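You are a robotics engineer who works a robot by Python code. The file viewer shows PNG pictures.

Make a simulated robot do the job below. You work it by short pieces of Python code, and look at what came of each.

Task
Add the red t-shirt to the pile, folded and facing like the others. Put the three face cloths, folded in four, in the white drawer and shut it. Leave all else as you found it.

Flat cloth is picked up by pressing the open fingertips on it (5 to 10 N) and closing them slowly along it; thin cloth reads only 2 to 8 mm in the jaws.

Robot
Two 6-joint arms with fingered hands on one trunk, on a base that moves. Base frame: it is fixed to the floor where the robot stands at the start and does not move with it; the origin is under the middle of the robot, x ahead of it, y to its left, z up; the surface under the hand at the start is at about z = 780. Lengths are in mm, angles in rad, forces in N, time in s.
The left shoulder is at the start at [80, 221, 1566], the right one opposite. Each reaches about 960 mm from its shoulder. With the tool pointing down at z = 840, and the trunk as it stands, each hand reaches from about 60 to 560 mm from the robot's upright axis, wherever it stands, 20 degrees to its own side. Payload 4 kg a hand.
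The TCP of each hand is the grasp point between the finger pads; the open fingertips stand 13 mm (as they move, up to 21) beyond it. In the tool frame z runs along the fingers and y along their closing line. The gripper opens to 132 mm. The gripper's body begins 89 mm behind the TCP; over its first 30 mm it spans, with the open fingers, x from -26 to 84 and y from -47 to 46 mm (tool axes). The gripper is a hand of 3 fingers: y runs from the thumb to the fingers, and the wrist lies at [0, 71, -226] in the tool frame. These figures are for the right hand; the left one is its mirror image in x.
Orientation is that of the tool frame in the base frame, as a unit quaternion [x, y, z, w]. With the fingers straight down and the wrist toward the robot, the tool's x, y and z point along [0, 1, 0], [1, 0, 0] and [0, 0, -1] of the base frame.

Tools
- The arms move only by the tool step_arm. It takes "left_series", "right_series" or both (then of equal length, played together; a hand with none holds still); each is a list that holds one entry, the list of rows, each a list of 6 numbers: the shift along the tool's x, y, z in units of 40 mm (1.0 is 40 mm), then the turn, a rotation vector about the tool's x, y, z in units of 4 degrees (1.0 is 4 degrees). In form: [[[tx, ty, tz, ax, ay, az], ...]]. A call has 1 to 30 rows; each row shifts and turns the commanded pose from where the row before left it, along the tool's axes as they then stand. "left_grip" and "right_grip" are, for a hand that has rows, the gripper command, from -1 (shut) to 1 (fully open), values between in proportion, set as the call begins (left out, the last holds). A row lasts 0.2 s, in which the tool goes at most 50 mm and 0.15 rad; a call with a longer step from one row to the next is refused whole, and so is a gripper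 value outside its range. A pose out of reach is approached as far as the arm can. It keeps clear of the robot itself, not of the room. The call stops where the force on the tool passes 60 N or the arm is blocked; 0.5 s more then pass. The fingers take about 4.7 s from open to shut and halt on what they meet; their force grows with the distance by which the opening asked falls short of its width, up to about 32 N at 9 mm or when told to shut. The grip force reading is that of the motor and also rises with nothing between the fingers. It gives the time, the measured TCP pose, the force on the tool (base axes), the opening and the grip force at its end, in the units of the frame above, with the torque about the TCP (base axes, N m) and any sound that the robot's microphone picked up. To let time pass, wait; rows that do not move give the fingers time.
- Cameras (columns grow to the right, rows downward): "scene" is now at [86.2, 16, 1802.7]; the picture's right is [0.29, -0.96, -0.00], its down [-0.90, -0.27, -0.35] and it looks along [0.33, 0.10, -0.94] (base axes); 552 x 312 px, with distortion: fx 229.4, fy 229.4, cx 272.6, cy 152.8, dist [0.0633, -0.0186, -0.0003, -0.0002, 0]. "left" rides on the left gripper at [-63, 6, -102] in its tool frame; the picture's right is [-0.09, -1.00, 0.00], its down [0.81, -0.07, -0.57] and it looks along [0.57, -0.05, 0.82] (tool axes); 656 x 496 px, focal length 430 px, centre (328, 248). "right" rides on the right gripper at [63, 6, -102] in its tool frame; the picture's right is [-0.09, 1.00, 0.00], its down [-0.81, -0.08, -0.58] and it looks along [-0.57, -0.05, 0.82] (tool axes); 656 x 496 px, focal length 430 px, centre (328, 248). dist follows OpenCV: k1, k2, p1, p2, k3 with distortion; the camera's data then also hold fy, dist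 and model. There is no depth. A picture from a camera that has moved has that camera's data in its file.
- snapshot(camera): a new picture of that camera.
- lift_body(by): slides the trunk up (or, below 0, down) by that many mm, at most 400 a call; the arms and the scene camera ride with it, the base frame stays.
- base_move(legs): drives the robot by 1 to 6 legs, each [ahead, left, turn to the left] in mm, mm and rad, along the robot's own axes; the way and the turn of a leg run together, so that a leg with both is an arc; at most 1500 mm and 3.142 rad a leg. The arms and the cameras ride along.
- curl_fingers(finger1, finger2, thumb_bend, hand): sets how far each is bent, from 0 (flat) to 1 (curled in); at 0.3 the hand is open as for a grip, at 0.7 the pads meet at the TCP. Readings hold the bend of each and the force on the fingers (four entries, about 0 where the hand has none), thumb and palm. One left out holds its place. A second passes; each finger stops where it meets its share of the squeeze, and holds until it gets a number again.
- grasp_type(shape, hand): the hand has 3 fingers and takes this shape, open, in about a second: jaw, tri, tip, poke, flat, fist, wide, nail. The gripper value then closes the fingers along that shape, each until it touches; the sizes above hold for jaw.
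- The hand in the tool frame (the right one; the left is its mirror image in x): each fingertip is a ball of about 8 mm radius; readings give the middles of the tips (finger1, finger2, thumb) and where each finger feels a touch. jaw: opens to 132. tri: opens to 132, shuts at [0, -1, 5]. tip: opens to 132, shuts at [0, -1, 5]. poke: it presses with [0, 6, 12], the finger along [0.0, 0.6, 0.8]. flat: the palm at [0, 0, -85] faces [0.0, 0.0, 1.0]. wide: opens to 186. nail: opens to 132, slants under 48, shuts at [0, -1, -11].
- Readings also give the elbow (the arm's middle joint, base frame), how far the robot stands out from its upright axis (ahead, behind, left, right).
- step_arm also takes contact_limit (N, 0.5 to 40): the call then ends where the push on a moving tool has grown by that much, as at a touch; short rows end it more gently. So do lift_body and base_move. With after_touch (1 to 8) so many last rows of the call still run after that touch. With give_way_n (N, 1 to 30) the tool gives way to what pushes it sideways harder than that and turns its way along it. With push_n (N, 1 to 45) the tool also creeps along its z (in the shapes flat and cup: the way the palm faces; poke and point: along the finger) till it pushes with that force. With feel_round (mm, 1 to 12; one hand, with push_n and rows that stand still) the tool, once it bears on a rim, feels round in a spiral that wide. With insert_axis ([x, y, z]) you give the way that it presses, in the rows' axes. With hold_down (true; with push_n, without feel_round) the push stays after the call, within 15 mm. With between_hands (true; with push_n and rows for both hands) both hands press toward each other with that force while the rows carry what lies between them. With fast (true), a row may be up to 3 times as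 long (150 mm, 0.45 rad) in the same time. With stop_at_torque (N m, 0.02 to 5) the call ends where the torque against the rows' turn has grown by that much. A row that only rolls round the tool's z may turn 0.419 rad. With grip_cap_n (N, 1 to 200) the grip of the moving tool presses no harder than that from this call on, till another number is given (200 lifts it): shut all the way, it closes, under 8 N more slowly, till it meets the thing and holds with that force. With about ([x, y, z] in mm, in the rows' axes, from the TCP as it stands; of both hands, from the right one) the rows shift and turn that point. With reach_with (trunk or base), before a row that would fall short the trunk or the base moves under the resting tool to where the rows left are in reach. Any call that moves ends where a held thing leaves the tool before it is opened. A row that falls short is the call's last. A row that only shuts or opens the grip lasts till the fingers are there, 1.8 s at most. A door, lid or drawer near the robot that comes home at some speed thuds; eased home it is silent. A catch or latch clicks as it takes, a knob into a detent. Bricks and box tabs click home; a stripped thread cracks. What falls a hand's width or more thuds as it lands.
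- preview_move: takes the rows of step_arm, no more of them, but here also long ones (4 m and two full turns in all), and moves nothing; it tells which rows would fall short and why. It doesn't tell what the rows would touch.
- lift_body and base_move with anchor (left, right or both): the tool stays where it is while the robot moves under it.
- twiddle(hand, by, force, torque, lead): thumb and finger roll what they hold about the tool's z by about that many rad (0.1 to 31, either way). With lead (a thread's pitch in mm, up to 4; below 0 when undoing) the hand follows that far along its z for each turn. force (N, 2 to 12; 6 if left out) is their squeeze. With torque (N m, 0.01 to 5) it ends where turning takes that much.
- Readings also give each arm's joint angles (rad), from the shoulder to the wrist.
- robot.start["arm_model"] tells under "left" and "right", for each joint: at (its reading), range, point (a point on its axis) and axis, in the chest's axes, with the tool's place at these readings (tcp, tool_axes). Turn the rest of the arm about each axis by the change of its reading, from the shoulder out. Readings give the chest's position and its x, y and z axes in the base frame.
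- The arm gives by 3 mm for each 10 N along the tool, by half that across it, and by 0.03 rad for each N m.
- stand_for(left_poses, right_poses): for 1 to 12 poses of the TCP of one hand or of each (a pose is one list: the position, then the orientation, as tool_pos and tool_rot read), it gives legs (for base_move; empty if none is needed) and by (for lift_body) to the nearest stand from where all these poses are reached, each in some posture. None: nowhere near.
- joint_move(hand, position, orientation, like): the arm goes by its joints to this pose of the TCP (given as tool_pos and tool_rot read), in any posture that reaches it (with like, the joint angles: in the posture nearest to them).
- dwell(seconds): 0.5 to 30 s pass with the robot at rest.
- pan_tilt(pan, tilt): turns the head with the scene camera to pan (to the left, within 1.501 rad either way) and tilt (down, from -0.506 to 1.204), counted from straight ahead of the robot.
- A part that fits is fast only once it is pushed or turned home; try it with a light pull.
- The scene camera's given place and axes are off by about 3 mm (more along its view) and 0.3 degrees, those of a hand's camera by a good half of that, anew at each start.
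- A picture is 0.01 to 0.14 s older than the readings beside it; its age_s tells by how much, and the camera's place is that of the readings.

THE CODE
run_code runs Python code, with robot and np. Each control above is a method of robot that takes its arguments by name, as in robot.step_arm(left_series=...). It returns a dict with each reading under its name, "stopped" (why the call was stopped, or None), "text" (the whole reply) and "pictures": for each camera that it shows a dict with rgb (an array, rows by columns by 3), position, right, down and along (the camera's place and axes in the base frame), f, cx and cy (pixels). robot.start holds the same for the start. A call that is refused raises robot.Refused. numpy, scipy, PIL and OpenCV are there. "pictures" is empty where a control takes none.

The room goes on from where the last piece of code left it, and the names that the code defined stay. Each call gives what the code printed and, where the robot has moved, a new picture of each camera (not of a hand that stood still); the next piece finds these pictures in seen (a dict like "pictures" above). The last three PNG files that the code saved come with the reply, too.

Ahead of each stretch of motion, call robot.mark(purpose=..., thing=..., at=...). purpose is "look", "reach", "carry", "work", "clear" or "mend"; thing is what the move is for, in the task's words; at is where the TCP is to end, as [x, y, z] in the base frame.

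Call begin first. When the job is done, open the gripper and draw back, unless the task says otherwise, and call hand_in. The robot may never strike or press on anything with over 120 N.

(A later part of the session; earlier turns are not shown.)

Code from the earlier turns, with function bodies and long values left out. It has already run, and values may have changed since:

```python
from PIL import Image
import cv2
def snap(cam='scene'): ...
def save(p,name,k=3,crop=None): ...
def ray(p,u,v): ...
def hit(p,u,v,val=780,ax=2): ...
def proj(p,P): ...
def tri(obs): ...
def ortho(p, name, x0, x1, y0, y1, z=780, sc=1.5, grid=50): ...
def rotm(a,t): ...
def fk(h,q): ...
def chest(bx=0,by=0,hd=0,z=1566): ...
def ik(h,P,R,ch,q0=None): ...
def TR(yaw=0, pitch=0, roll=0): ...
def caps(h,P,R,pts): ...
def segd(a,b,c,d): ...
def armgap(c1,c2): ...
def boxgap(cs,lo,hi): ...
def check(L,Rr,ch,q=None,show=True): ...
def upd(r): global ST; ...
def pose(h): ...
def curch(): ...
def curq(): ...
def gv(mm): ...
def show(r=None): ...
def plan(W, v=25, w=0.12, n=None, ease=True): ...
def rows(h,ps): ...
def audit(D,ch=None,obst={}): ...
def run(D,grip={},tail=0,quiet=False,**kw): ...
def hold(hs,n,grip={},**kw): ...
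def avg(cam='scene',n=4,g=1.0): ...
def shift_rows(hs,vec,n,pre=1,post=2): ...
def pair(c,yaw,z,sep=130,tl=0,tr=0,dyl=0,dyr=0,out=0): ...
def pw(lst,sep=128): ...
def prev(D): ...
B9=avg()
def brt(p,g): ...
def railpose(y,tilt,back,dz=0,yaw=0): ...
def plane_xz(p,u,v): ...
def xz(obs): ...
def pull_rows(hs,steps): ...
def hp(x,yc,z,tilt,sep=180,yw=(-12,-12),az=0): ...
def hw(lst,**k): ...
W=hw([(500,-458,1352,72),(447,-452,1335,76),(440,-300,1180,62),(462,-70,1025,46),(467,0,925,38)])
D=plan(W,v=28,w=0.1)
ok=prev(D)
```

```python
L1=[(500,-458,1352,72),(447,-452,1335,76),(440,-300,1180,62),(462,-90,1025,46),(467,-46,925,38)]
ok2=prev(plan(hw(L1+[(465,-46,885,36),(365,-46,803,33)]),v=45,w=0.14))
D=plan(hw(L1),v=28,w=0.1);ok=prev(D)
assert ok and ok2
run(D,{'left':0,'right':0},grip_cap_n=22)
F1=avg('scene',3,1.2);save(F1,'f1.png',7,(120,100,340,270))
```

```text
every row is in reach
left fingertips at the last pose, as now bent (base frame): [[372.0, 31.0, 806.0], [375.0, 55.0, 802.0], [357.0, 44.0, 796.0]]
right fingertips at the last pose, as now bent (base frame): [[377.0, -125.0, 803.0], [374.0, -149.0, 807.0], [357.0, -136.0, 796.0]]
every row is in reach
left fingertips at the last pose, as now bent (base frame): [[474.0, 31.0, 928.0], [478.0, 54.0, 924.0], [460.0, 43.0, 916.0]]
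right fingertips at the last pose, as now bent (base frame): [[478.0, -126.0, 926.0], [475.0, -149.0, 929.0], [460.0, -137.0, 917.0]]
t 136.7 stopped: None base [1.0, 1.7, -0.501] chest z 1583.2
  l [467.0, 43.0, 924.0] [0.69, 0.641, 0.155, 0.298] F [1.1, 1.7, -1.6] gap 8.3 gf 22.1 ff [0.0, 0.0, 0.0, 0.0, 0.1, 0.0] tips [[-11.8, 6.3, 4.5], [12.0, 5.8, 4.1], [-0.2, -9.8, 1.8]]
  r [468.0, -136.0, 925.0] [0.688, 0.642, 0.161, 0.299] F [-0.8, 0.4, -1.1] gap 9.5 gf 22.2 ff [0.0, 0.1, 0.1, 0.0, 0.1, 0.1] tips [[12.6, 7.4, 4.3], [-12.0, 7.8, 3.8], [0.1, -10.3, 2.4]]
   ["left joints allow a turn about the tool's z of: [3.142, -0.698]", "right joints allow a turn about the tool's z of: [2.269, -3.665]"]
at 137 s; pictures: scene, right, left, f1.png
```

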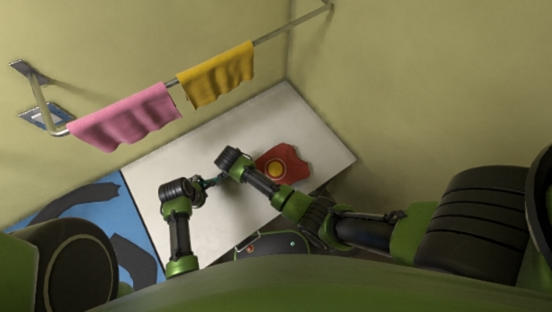

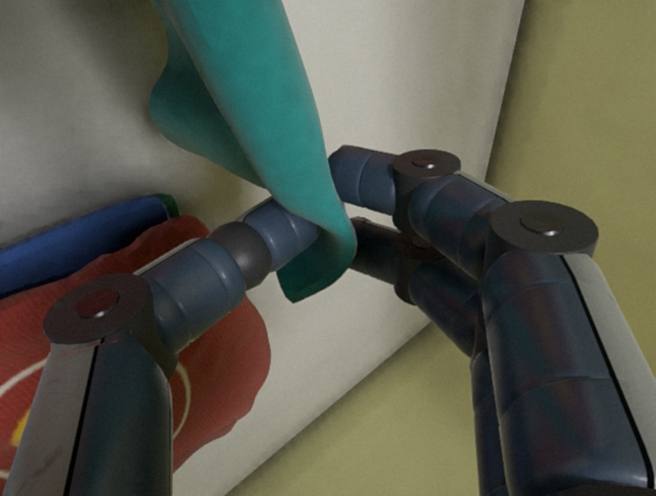

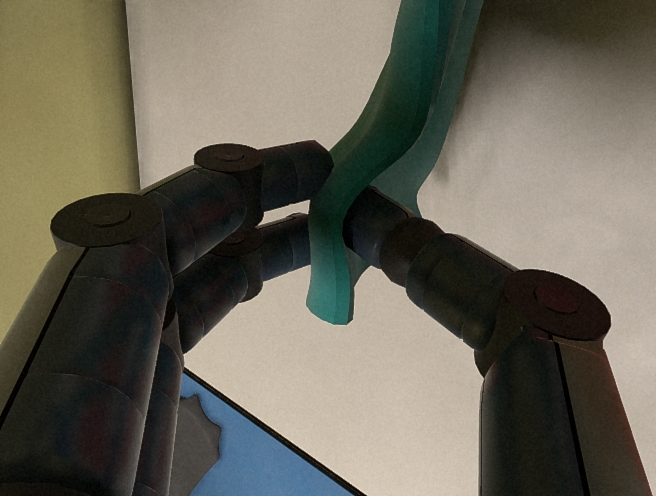

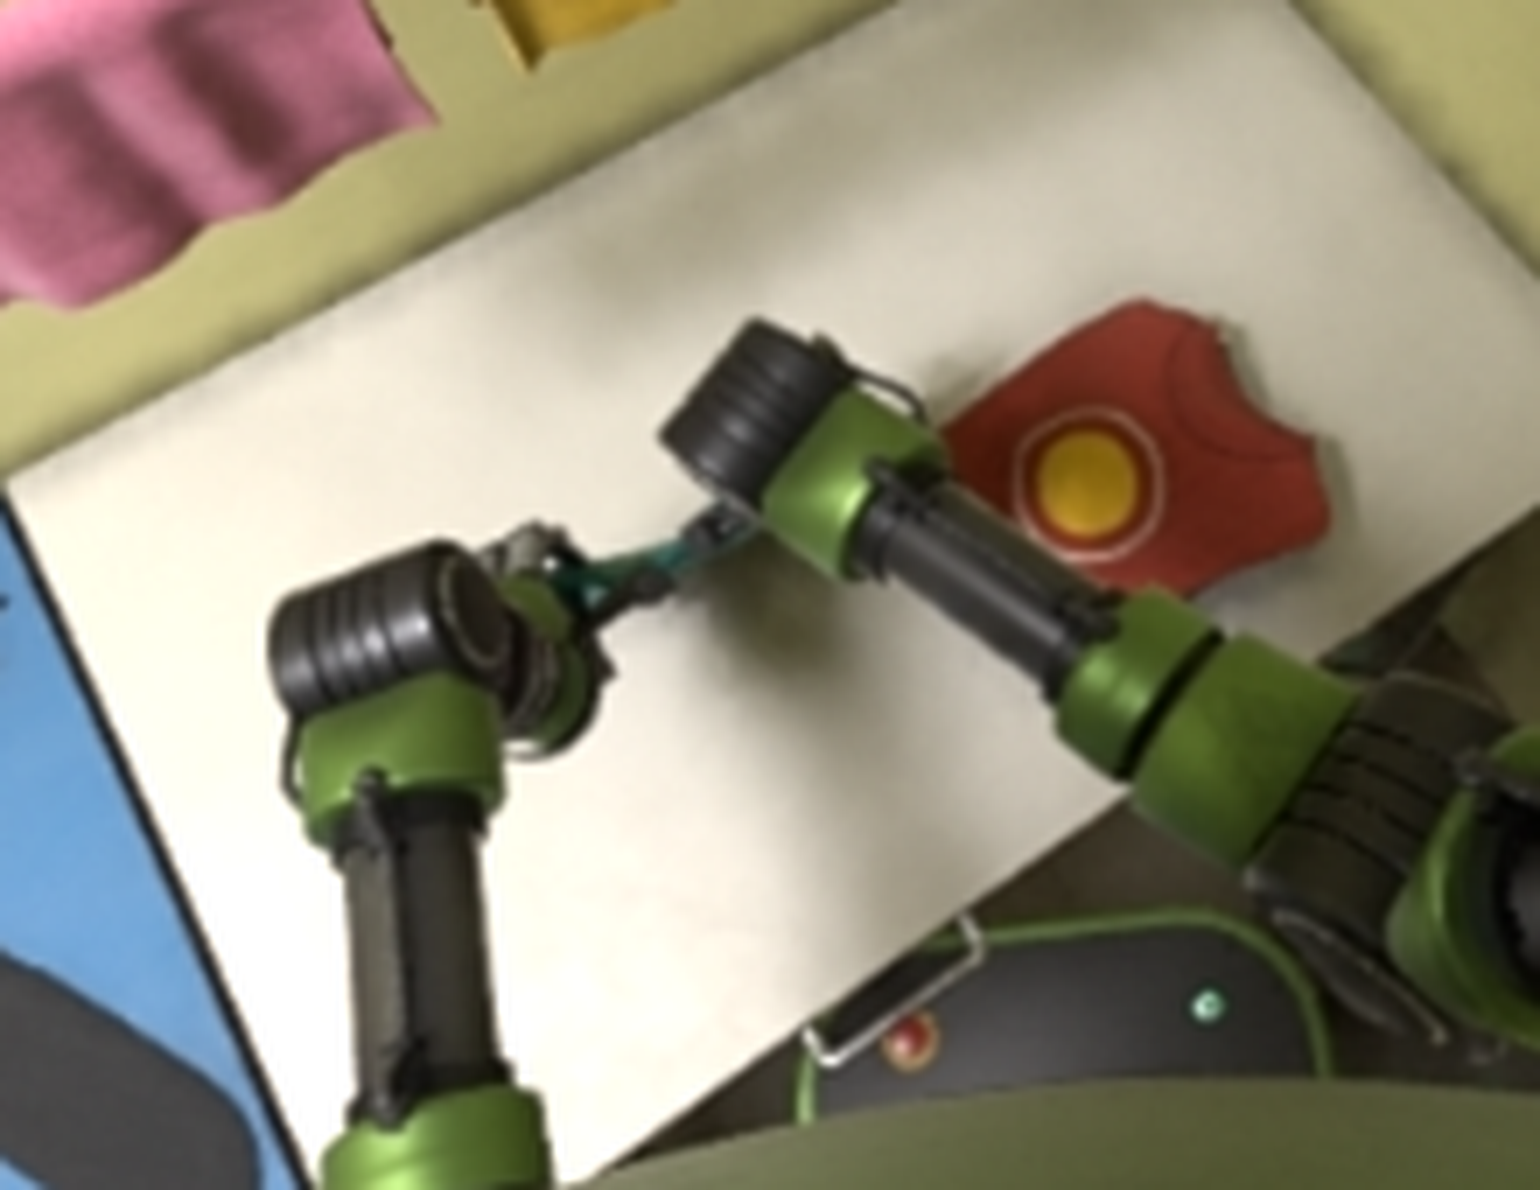

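```python
robot.mark(purpose='carry',thing='teal face cloth: lay it halved',at=[355,-136,804])
D=plan(hw([(464,-46,897,37),(438,-46,889,36),(402,-46,868,35),(372,-46,836,34),(352,-46,805,33)]),v=11,w=0.1)
assert prev(D)
run(D)
F1=avg('scene',3,1.1);ortho(F1,'f1.png',200,560,-300,200,z=786,sc=2.5)
```

```text
every row is in reach
left fingertips at the last pose, as now bent (base frame): [[358.0, 32.0, 807.0], [360.0, 55.0, 803.0], [344.0, 44.0, 798.0]]
right fingertips at the last pose, as now bent (base frame): [[361.0, -125.0, 804.0], [359.0, -149.0, 808.0], [344.0, -136.0, 798.0]]
t 141.2 stopped: None base [1.0, 1.7, -0.501] chest z 1583.2
  l [351.7, 44.2, 804.9] [0.696, 0.652, 0.129, 0.27] F [0.8, 1.1, -1.2] gap 8.3 gf 22.3 ff [0.1, 0.0, 0.1, 0.0, 0.0, 0.1] tips [[-11.8, 6.3, 4.5], [12.0, 5.8, 4.1], [-0.2, -9.8, 1.8]]
  r [350.8, -136.2, 805.3] [0.696, 0.652, 0.127, 0.271] F [-0.9, -0.5, 0.3] gap 9.5 gf 21.9 ff [0.0, 0.1, 0.0, 0.1, 0.1, 0.1] tips [[12.6, 7.4, 4.3], [-12.0, 7.8, 3.8], [0.1, -10.3, 2.4]]
   ["left joints allow a turn about the tool's z of: [3.665, -0.524]", "right joints allow a turn about the tool's z of: [1.92, -4.014]"]
at 142 s; pictures: scene, right, left, f1.png
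```

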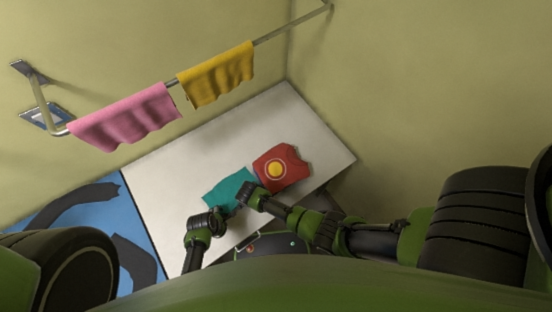

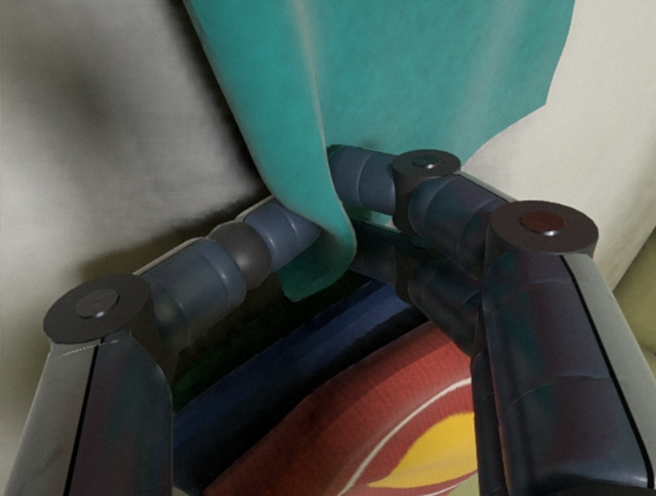

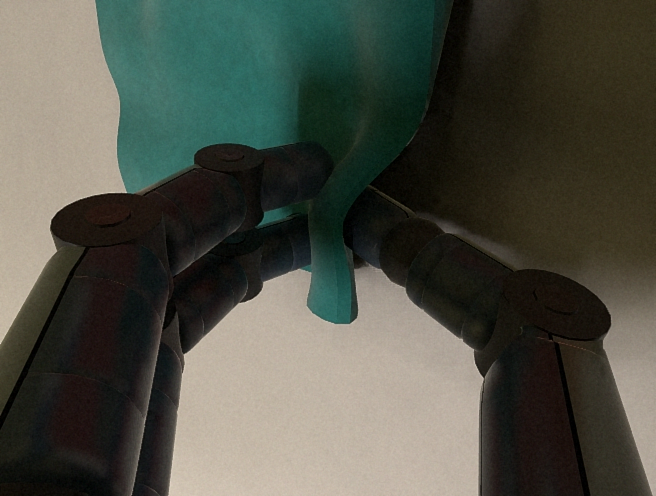

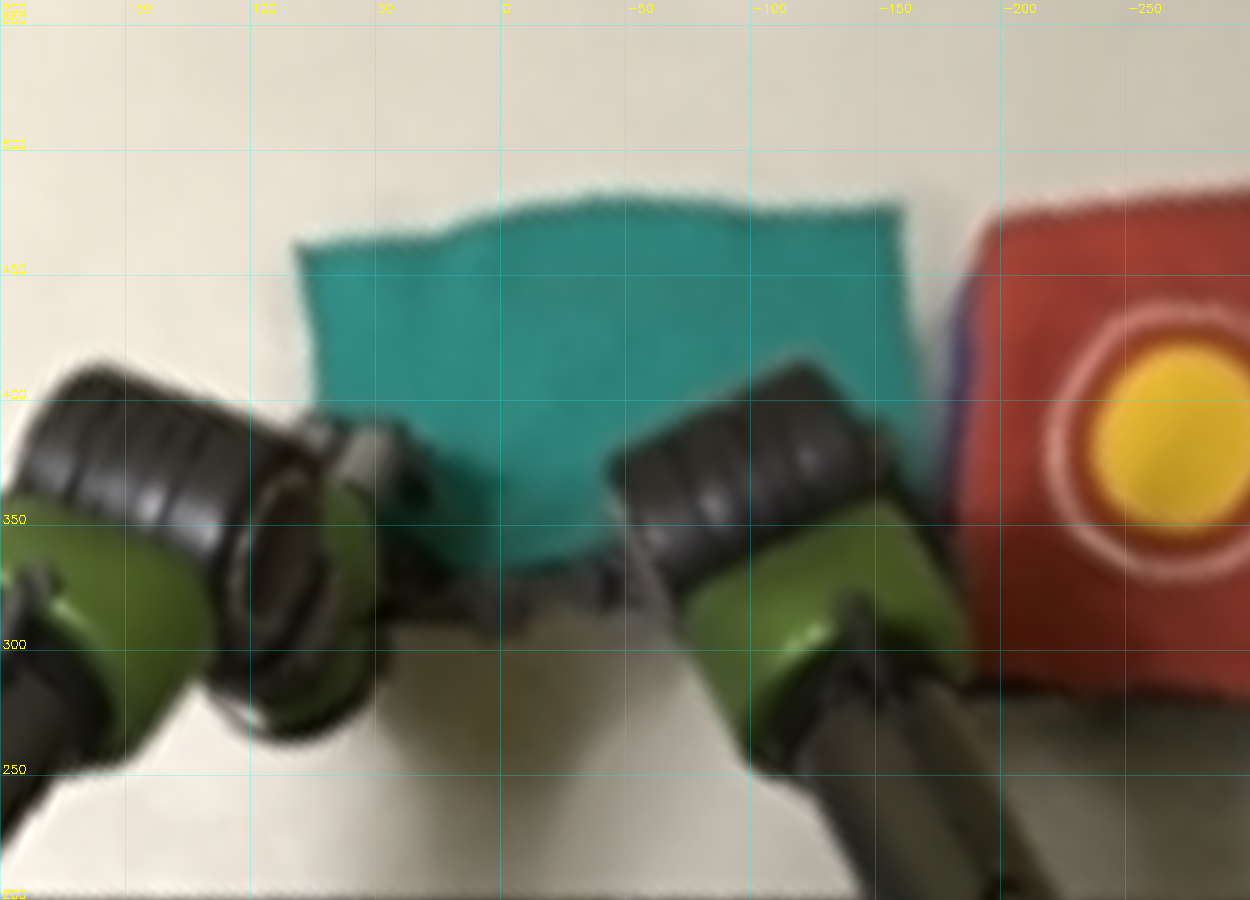

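```python
robot.mark(purpose='clear',thing='teal face cloth',at=[345,-230,1010])
D=plan(hw([(345,-46,810,33),(318,-50,850,34),(345,-140,1010,50)]),v=18,w=0.1)
for h in D: D[h]=[pose(h)]*2+D[h]
assert prev(D)
run(D,{'left':41,'right':41})
F1=avg('scene',3,1.1);ortho(F1,'f1.png',200,560,-300,200,z=786,sc=2.5)
ch=chest(-110,95,-0.3,1583);q=curq()
for tl,b in((74,80),(67,-2),(76,135)):
    q=check(railpose(-110,tl,b,yaw=-10),railpose(-292,tl,b,yaw=-10),ch,q)
Wx=hw([(335,-46,915,38),(225,-46,803,33)])
for i in range(2): q=check(Wx['left'][i],Wx['right'][i],ch,q)
```

```text
every row is in reach
left fingertips at the last pose, as now bent (base frame): [[350.0, -62.0, 1014.0], [353.0, -38.0, 1010.0], [339.0, -49.0, 1002.0]]
right fingertips at the last pose, as now bent (base frame): [[355.0, -219.0, 1012.0], [351.0, -242.0, 1015.0], [340.0, -230.0, 1001.0]]
t 146.8 stopped: None base [1.0, 1.7, -0.501] chest z 1583.2
  l [343.9, -49.0, 1010.4] [0.669, 0.606, 0.23, 0.364] F [1.5, 2.2, -2.7] gap 39.6 gf 0.2 ff [0.1, 0.1, 0.1, 0.1, 0.0, 0.0] tips [[-12.2, 28.3, 6.2], [12.2, 28.3, 4.9], [0.1, -29.4, 4.2]]
  r [345.1, -229.7, 1010.5] [0.669, 0.605, 0.228, 0.366] F [-1.1, 0.1, -1.3] gap 41.6 gf 0.0 ff [0.0, 0.1, 0.1, 0.1, 0.0, 0.0] tips [[12.1, 27.6, 4.8], [-12.1, 27.1, 5.3], [0.7, -30.4, 3.9]]
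   ["left joints allow a turn about the tool's z of: [1.222, -1.222]", "right joints allow a turn about the tool's z of: [2.269, -3.491]"]
l [ 500.  -95. 1354.] q [-0.59  0.4   2.02 -0.37 -1.9   0.53] err 0 mg 0.11 elb [ 145.  143. 1252.] wr [ 305.  -56. 1483.] rail 29 tab 410
r [ 500. -277. 1354.] q [-0.06  0.36  2.08  0.   -1.84 -0.09] err 0 mg 0.16 elb [  63. -179. 1246.] wr [ 305. -238. 1483.] rail 29 tab 420
   gap 17
l [ 577. -109. 1332.] q [-0.46  0.55  1.74 -0.22 -1.86  0.51] err 0 mg 0.15 elb [ 198.  124. 1284.] wr [ 400.  -70. 1484.] rail -28 tab 439
r [ 577. -291. 1332.] q [-0.08  0.56  1.74 -0.03 -1.82 -0.09] err 0 mg 0.19 elb [ 126. -190. 1285.] wr [ 400. -252. 1484.] rail -28 tab 446
   gap 17
l [ 446.  -86. 1364.] q [-0.69  0.32  2.16 -0.46 -1.96  0.55] err 0 mg 0.05 elb [ 116.  154. 1239.] wr [ 248.  -47. 1486.] rail 83 tab 402
r [ 446. -268. 1364.] q [-0.05  0.25  2.28  0.02 -1.89 -0.09] err 0 mg 0.12 elb [  26. -172. 1229.] wr [ 248. -228. 1486.] rail 83 tab 417
   gap 17
l [335.  44. 915.] q [-0.41 -0.21  1.67  0.15 -1.39  0.56] err 0 mg 0.62 elb [   0.  310. 1209.] wr [ 255.   91. 1132.] rail 258 tab 139
r [ 335. -136.  915.] q [-0.44 -0.05  1.51 -0.15 -1.53  0.29] err 0 mg 0.48 elb [ -78. -137. 1207.] wr [ 255.  -89. 1132.] rail 258 tab 139
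   gap 18
l [225.  44. 803.] q [-0.67 -0.26  1.37  0.23 -1.07  0.74] err 0 mg 0.90 elb [-1.000e+00  3.300e+02  1.211e+03] wr [ 164.   91. 1027.] rail 378 tab 31
r [ 225. -136.  803.] q [-0.49 -0.17  1.3  -0.14 -1.29  0.36] err 0 mg 0.72 elb [-123. -145. 1207.] wr [ 164.  -89. 1027.] rail 378 tab 31
   gap 18
at 147 s; pictures: scene, right, left, f1.png
```

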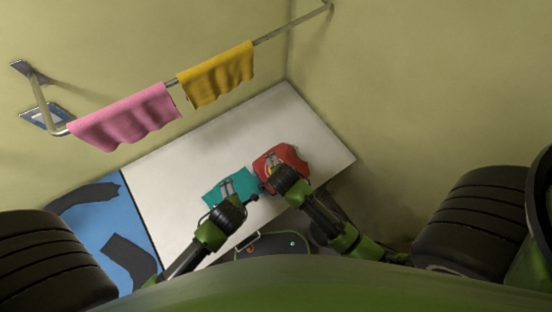

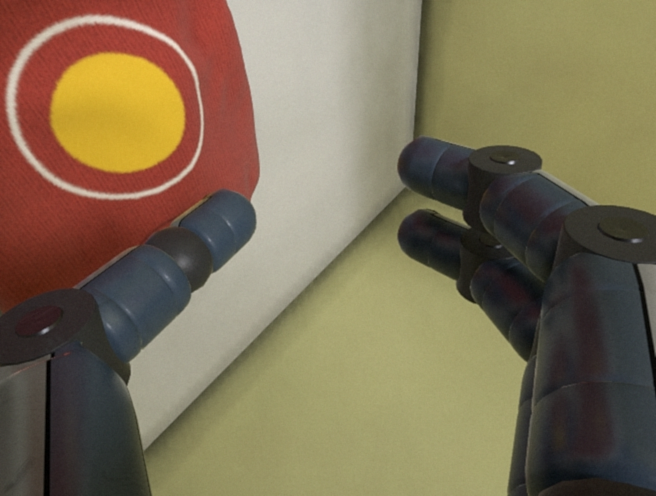

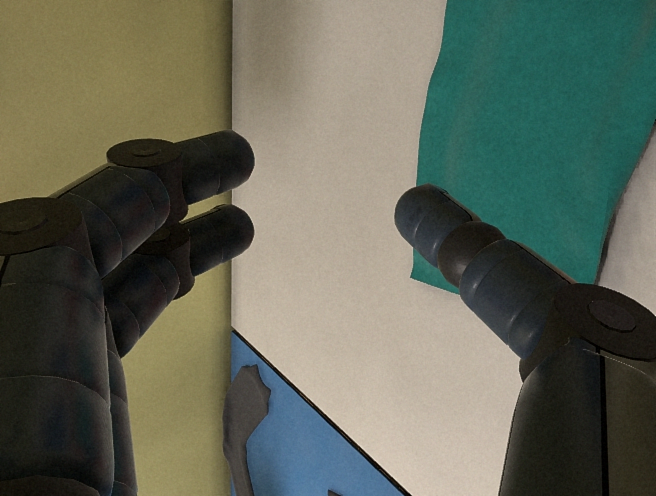

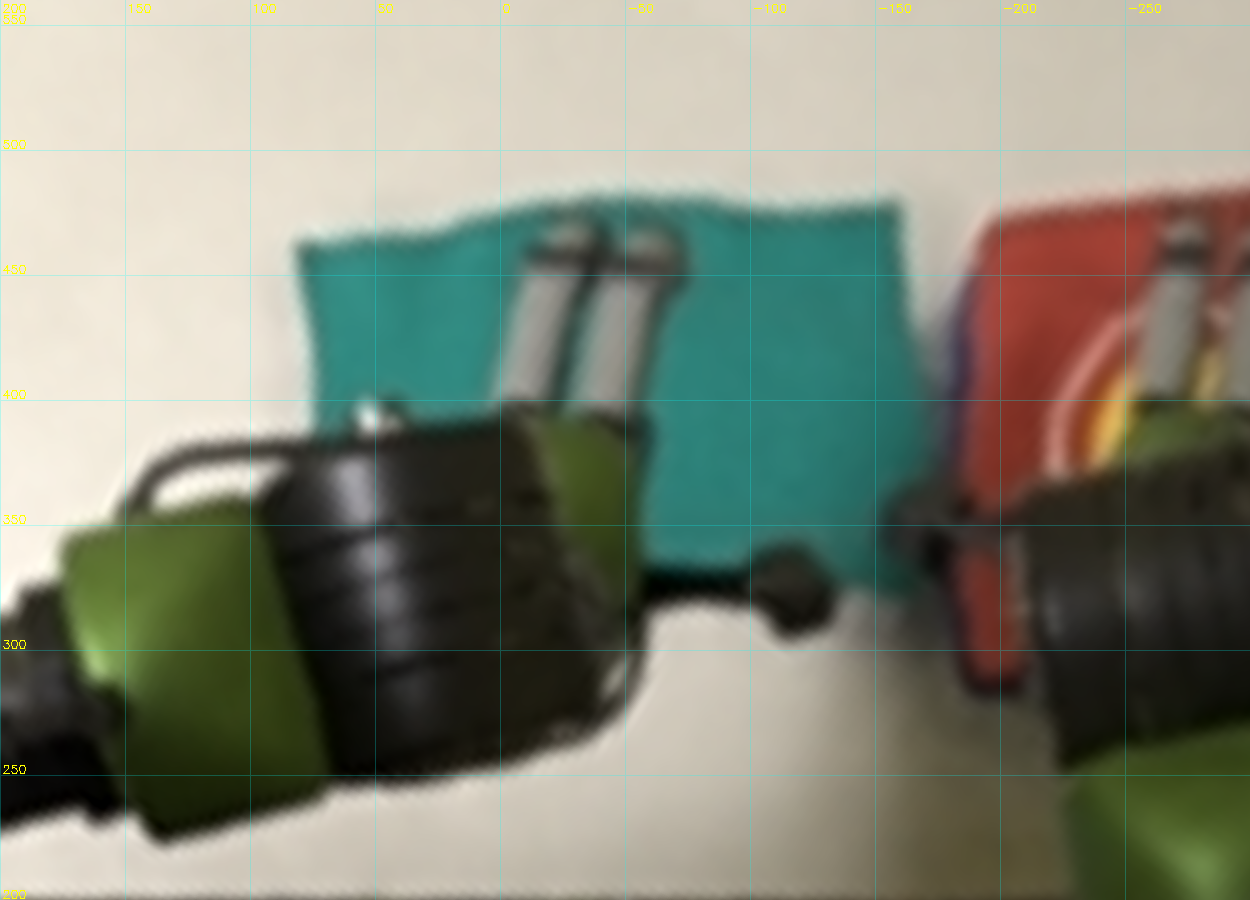

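```python
GL=avg('left',8,1.5)
im=ortho(GL,None,300,510,-130,110,z=786,sc=4,grid=0)
g=im[:,:,1].astype(float);g=cv2.GaussianBlur(g,(0,0),5)-cv2.GaussianBlur(g,(0,0),40)
e=np.clip(128+g*14,0,255).astype(np.uint8)
im=ortho(GL,None,300,510,-130,110,z=786,sc=4,grid=25)
Image.fromarray(np.hstack([im,np.dstack([e]*3)])).save('m.png')
GR=avg('right',3,1.2)
print('print centre',tri([(GR,118,112),(F1 if False else B9,*proj(B9,[372,-264,832])[0])]))
```

```text
print centre (array([ 376.02483694, -266.85516814,  821.43143436]), [np.float64(0.672470360955711), np.float64(0.6724703609556955)])
at 147 s; pictures: m.png
```

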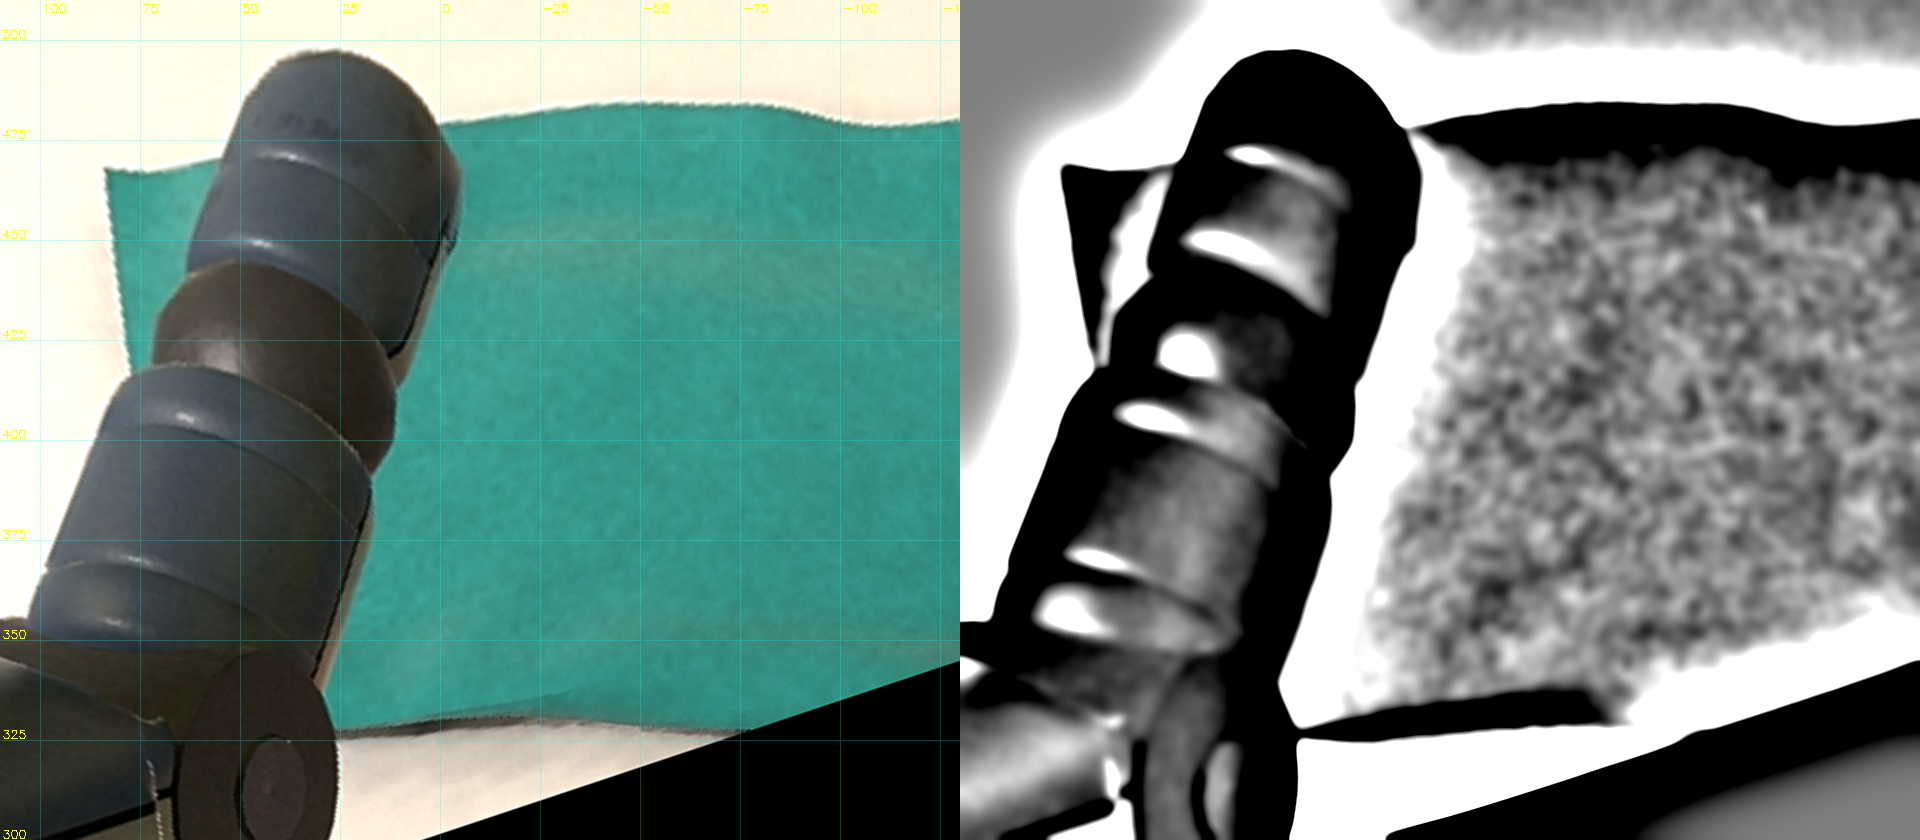

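```python
robot.mark(purpose='mend',thing='teal face cloth: even up the halves',at=[471,-120,797])
r=upd(robot.lift_body(by=-105))
D=plan({'left':[([440,40,860],TR(60,15,0)),([462,45,815],TR(90))],'right':[([420,-150,885],TR(-50,20,0)),([470,-120,815],TR(-90))]},v=25,w=0.12)
a=audit(D);ok=prev(D)
assert ok and a['gap']>0
run(D,{'left':32,'right':32})
a=ortho(avg('left',3,1.6),None,300,510,-200,110,z=784,sc=3,grid=25);b=ortho(avg('right',3,1.6),None,300,510,-200,110,z=784,sc=3,grid=25)
Image.fromarray(np.hstack([a,b])).save('m.png')
```

```text
audit n=20 {'err': 0.0, 'mg': 0.22, 'gap': 14.47, 'rail': 119.01, 'tab': 53.0, 'dq': 0.13} {'left': array([ 0.36, -0.23,  1.72,  0.7 , -1.42,  1.63]), 'right': array([-0.58,  0.41,  0.95,  0.72, -1.36,  1.49])}
every row is in reach
left fingertips at the last pose, as now bent (base frame): [[474.0, 73.0, 808.0], [450.0, 73.0, 809.0], [462.0, 16.0, 810.0]]
right fingertips at the last pose, as now bent (base frame): [[482.0, -147.0, 809.0], [458.0, -148.0, 809.0], [470.0, -89.0, 811.0]]
t 153.0 stopped: None base [1.0, 1.7, -0.501] chest z 1478.2
  l [461.8, 45.2, 814.0] [0.0, 1.0, -0.003, 0.001] F [0.2, 0.3, 0.4] gap 32.8 gf 0.1 ff [0.0, 0.1, 0.1, 0.1, 0.1, 0.0] tips [[-12.0, 23.7, 5.0], [11.6, 23.7, 5.2], [0.4, -24.1, 3.8]]
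  r [469.5, -120.0, 814.3] [1.0, 0.003, 0.0, 0.0] F [-0.7, 0.0, 0.7] gap 31.3 gf 0.0 ff [0.0, 0.1, 0.1, 0.1, 0.0, 0.1] tips [[11.7, 23.3, 5.3], [-11.9, 24.0, 5.0], [-0.3, -24.6, 3.5]]
   ["left joints allow a turn about the tool's z of: [1.047, -1.047]", "right joints allow a turn about the tool's z of: [1.222, -1.047]"]
at 153 s; pictures: scene, right, left, m.png
```

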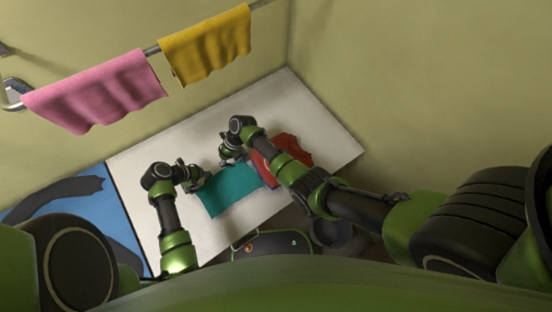

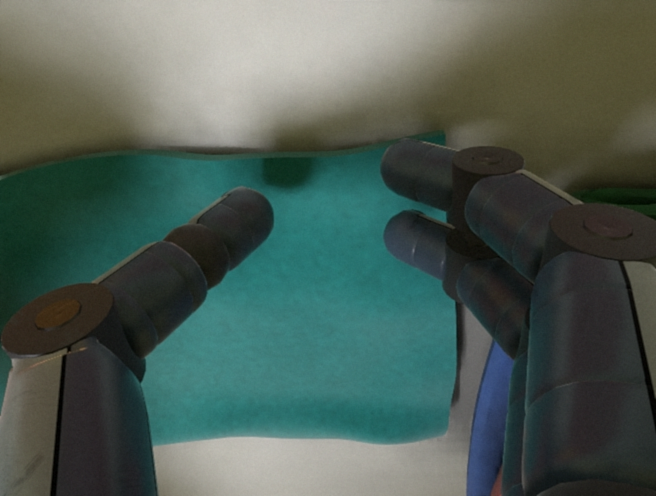

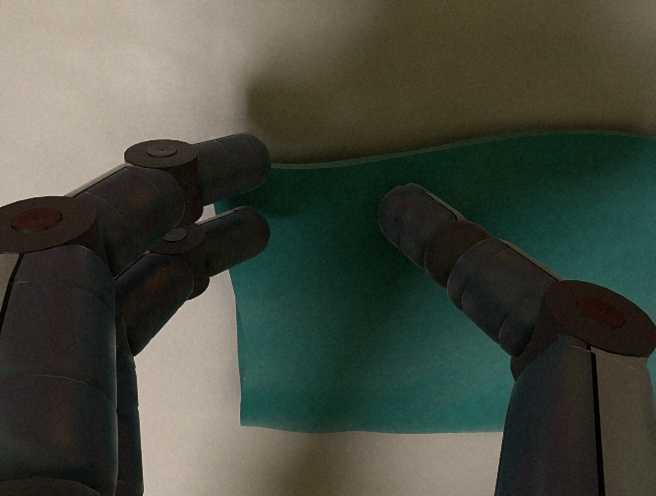

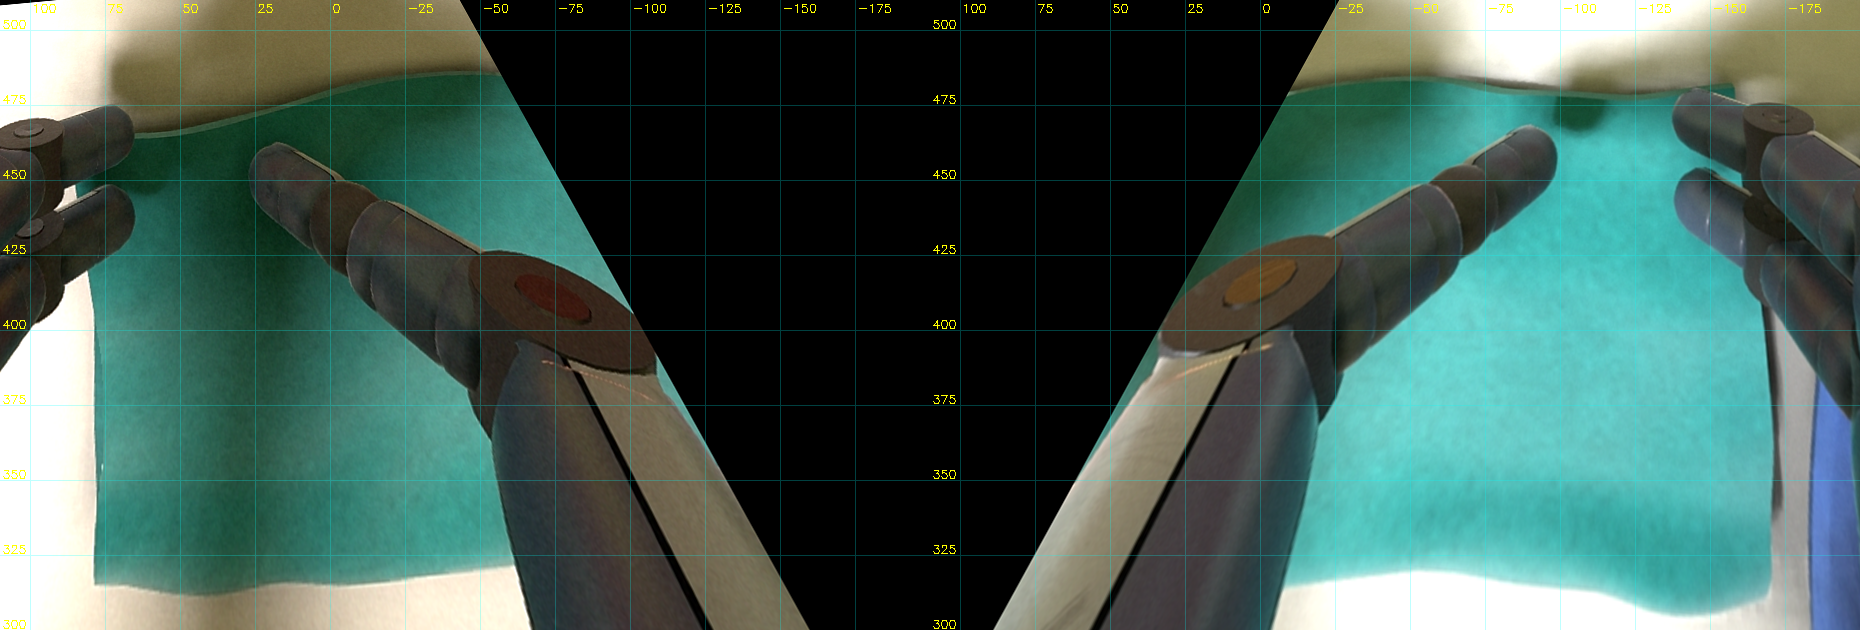

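```python
D=plan({'left':[([457,45,798],TR(90))],'right':[([469,-120,798],TR(-90))]},v=8)
run(D,quiet=True)
hold(['left','right'],4,push_n=6,quiet=True)
run(shift_rows(['left','right'],{'left':[0,-13,0],'right':[0,13,0]},6,0,2),{'left':0,'right':0},push_n=6,grip_cap_n=25)
yl,yr=pose('left')[0][1],pose('right')[0][1]
D=plan({'left':[([450,yl,815],TR(90)),([410,yl,862],TR(90)),([358,yl,888],TR(90))],'right':[([462,yr,815],TR(-90)),([422,yr,862],TR(-90)),([370,yr,888],TR(-90))]},v=13)
assert prev(D)
run(D)
```

```text
t 157.4 stopped: None base [1.0, 1.7, -0.501] chest z 1478.1
  l [457.1, 31.8, 796.6] [0.001, 1.0, 0.003, 0.001] F [0.1, -0.5, 2.1] gap 7.6 gf 24.9 ff [0.1, 0.0, 0.1, 0.0, 0.0, 0.0] tips [[-12.3, 2.9, 5.3], [11.6, 8.3, 3.0], [-0.1, -10.6, 2.1]]
  r [469.7, -105.7, 797.3] [1.0, -0.002, 0.0, -0.001] F [0.1, 1.0, 4.7] gap 0.0 gf 24.9 ff [0.1, 0.0, 0.0, 0.0, 0.1, 0.0] tips [[13.3, 5.4, 4.8], [-12.0, 7.6, 5.8], [0.0, -7.7, 4.8]]
   ["left joints allow a turn about the tool's z of: [1.222, -1.047]", "right joints allow a turn about the tool's z of: [1.222, -0.698]"]
every row is in reach
left fingertips at the last pose, as now bent (base frame): [[371.0, 35.0, 882.0], [346.0, 40.0, 884.0], [359.0, 21.0, 885.0]]
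right fingertips at the last pose, as now bent (base frame): [[381.0, -112.0, 881.0], [357.0, -114.0, 880.0], [369.0, -99.0, 881.0]]
t 160.5 stopped: None base [1.0, 1.7, -0.501] chest z 1478.2
  l [358.7, 31.1, 887.5] [0.0, 1.0, -0.002, -0.002] F [0.5, -0.8, -0.3] gap 7.6 gf 24.7 ff [0.0, 0.0, 0.0, 0.0, 0.0, 0.0] tips [[-12.3, 2.9, 5.3], [11.6, 8.3, 3.0], [-0.1, -10.6, 2.1]]
  r [369.1, -106.7, 886.9] [1.0, 0.003, 0.001, -0.001] F [0.2, 1.0, 0.0] gap 0.0 gf 25.3 ff [0.0, 0.0, 0.1, 0.0, 0.0, 0.1] tips [[13.3, 5.4, 4.8], [-12.0, 7.6, 5.8], [0.3, -7.8, 4.4]]
   ["left joints allow a turn about the tool's z of: [0.873, -0.873]", "right joints allow a turn about the tool's z of: [1.047, -0.698]"]
at 161 s; pictures: scene, right, left
```

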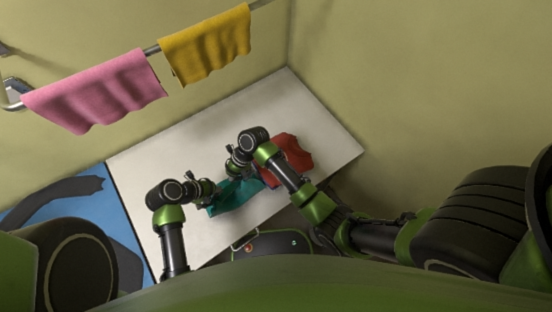

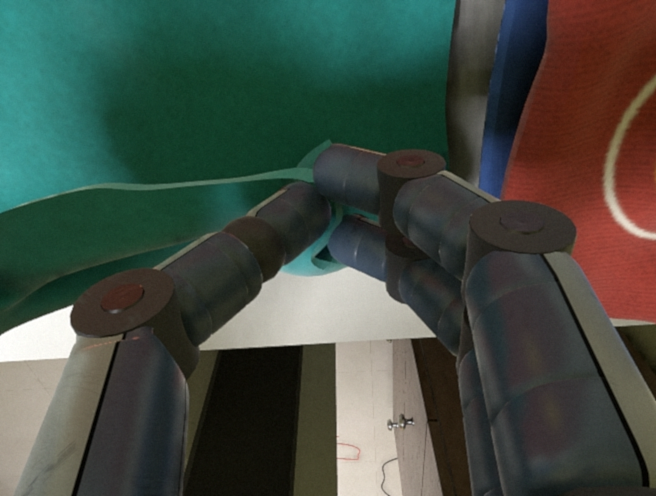

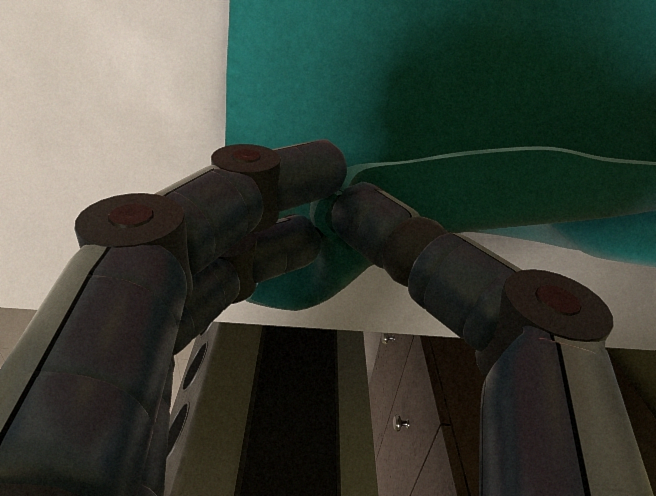

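```python
G1=avg('scene',4,1.3)
a=ortho(G1,None,260,520,-220,130,z=783,sc=2.5,grid=25)
b=ortho(avg('left',2,1.6),None,260,520,-220,130,z=783,sc=2.5,grid=25)
Image.fromarray(np.hstack([a,b])).save('m.png')
```

```text
at 161 s; pictures: m.png
```

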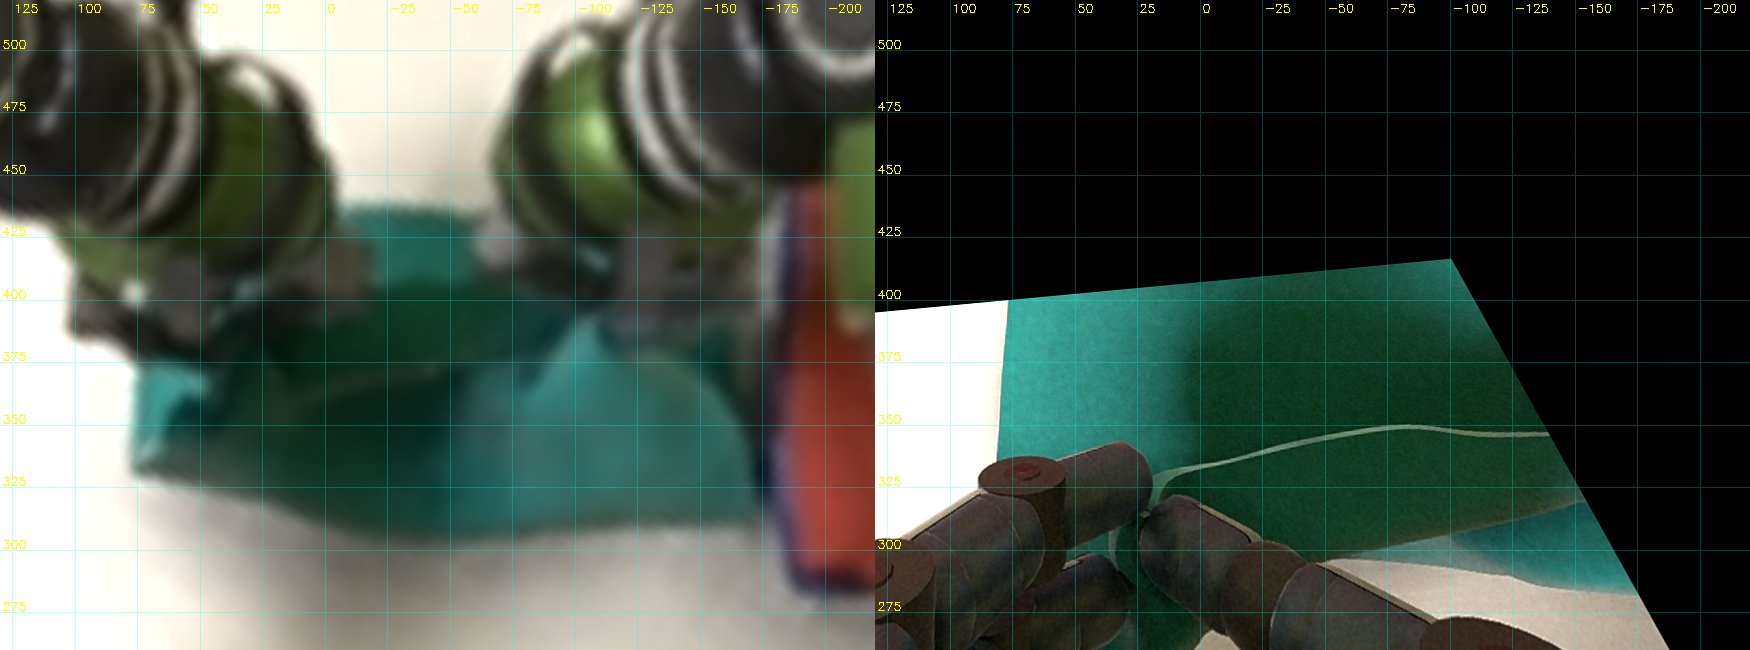

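```python
D=plan({'left':[([354,yl,866],TR(90)),([386,yl,838],TR(90)),([420,yl,803],TR(90))],'right':[([364,yr,866],TR(-90)),([396,yr,838],TR(-90)),([429,yr,803],TR(-90))]},v=11)
assert prev(D)
run(D)
G1=avg('scene',4,1.3)
a=ortho(avg('left',2,1.8),None,260,480,-200,110,z=786,sc=2.8,grid=25);b=ortho(avg('right',2,1.5),None,260,480,-200,110,z=786,sc=2.8,grid=25)
Image.fromarray(np.hstack([a,b])).save('m.png')
```

```text
every row is in reach
left fingertips at the last pose, as now bent (base frame): [[432.0, 36.0, 798.0], [408.0, 41.0, 800.0], [420.0, 22.0, 801.0]]
right fingertips at the last pose, as now bent (base frame): [[441.0, -111.0, 797.0], [417.0, -113.0, 796.0], [429.0, -98.0, 798.0]]
t 163.6 stopped: None base [1.0, 1.7, -0.501] chest z 1478.3
  l [419.3, 32.4, 803.3] [0.0, 1.0, 0.002, 0.0] F [-0.1, -1.2, 0.9] gap 7.6 gf 25.3 ff [0.1, 0.0, 0.1, 0.0, 0.0, 0.1] tips [[-12.3, 2.9, 5.3], [11.6, 8.3, 3.0], [-0.1, -10.6, 2.1]]
  r [428.4, -105.9, 802.9] [1.0, -0.003, -0.002, -0.002] F [-1.0, 1.1, 1.4] gap 0.0 gf 25.2 ff [0.0, 0.0, 0.0, 0.0, 0.0, 0.0] tips [[13.3, 5.4, 4.8], [-12.0, 7.6, 5.8], [0.3, -7.8, 4.4]]
   ["left joints allow a turn about the tool's z of: [1.222, -1.047]", "right joints allow a turn about the tool's z of: [1.222, -4.887]"]
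at 164 s; pictures: scene, right, left, m.png
```

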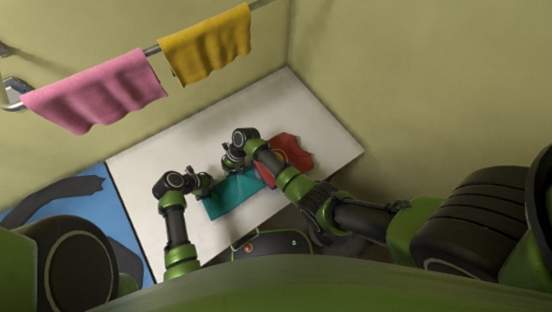

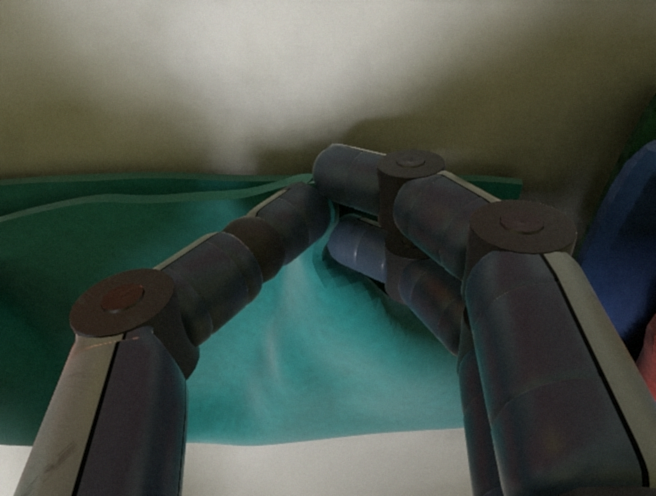

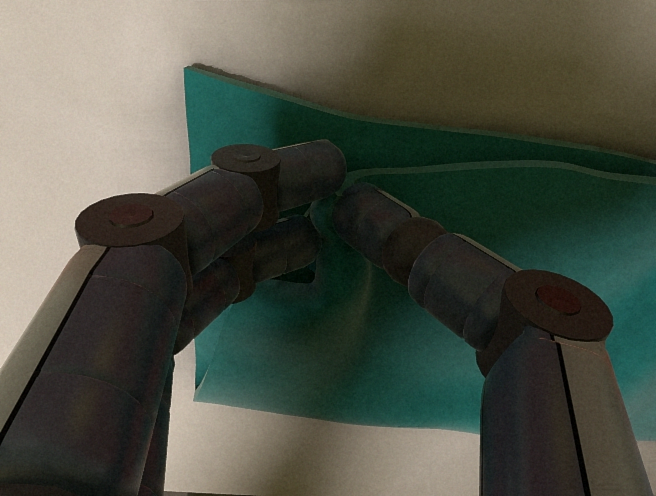

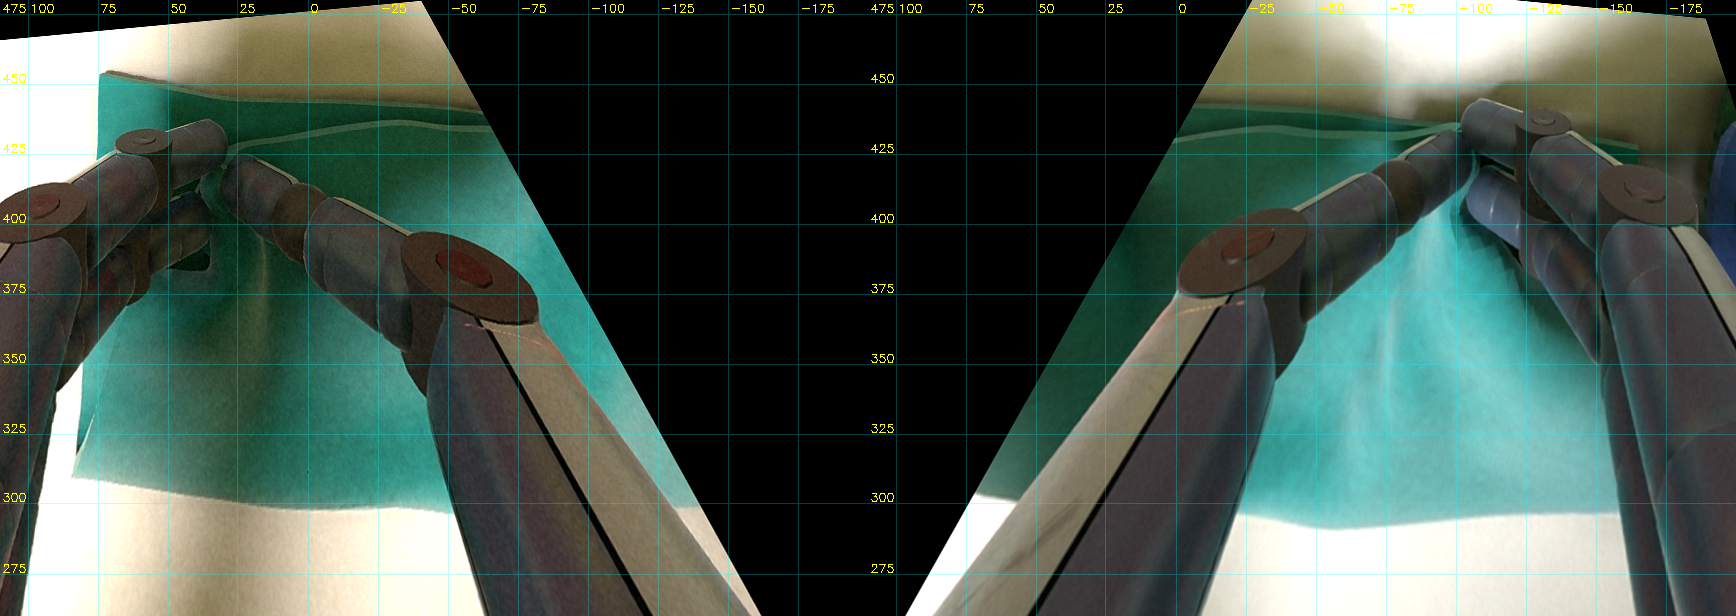

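```python
D=plan({'left':[([435,yl,801],TR(90))],'right':[([426,yr,801],TR(-90))]},n=3);run(D,quiet=True)
D=shift_rows(['left','right'],{'left':[0,20,0],'right':[0,-16,0]},8,0,0)
run(D,{'left':44,'right':41},quiet=True)
robot.mark(purpose='clear',thing='teal face cloth',at=[430,-122,870])
D=plan({'left':[(pose('left')[0]+[5,0,70],TR(90))],'right':[(pose('right')[0]+[5,0,70],TR(-90))]},v=16);run(D,{'left':41,'right':41})
a=ortho(avg('left',2,1.8),None,260,480,-200,110,z=786,sc=2.8,grid=25);b=ortho(avg('right',2,1.5),None,260,480,-200,110,z=786,sc=2.8,grid=25)
Image.fromarray(np.hstack([a,b])).save('m.png')
```

```text
t 168.8 stopped: None base [1.0, 1.7, -0.501] chest z 1478.2
  l [440.6, 51.8, 870.5] [0.0, 1.0, 0.002, -0.001] F [-0.2, 0.3, -0.1] gap 41.0 gf 0.0 ff [0.1, 0.0, 0.0, 0.0, 0.1, 0.1] tips [[-11.4, 29.5, 5.4], [11.3, 28.3, 4.9], [0.3, -29.7, 3.2]]
  r [431.9, -121.9, 870.7] [1.0, -0.002, 0.002, 0.002] F [-0.2, 0.2, -0.1] gap 39.8 gf 0.0 ff [0.0, 0.1, 0.0, 0.0, 0.0, 0.0] tips [[12.2, 28.0, 5.5], [-12.5, 28.2, 4.9], [0.3, -30.4, 4.4]]
   ["left joints allow a turn about the tool's z of: [0.698, -0.349]", "right joints allow a turn about the tool's z of: [1.222, -0.873]"]
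at 169 s; pictures: scene, right, left, m.png
```

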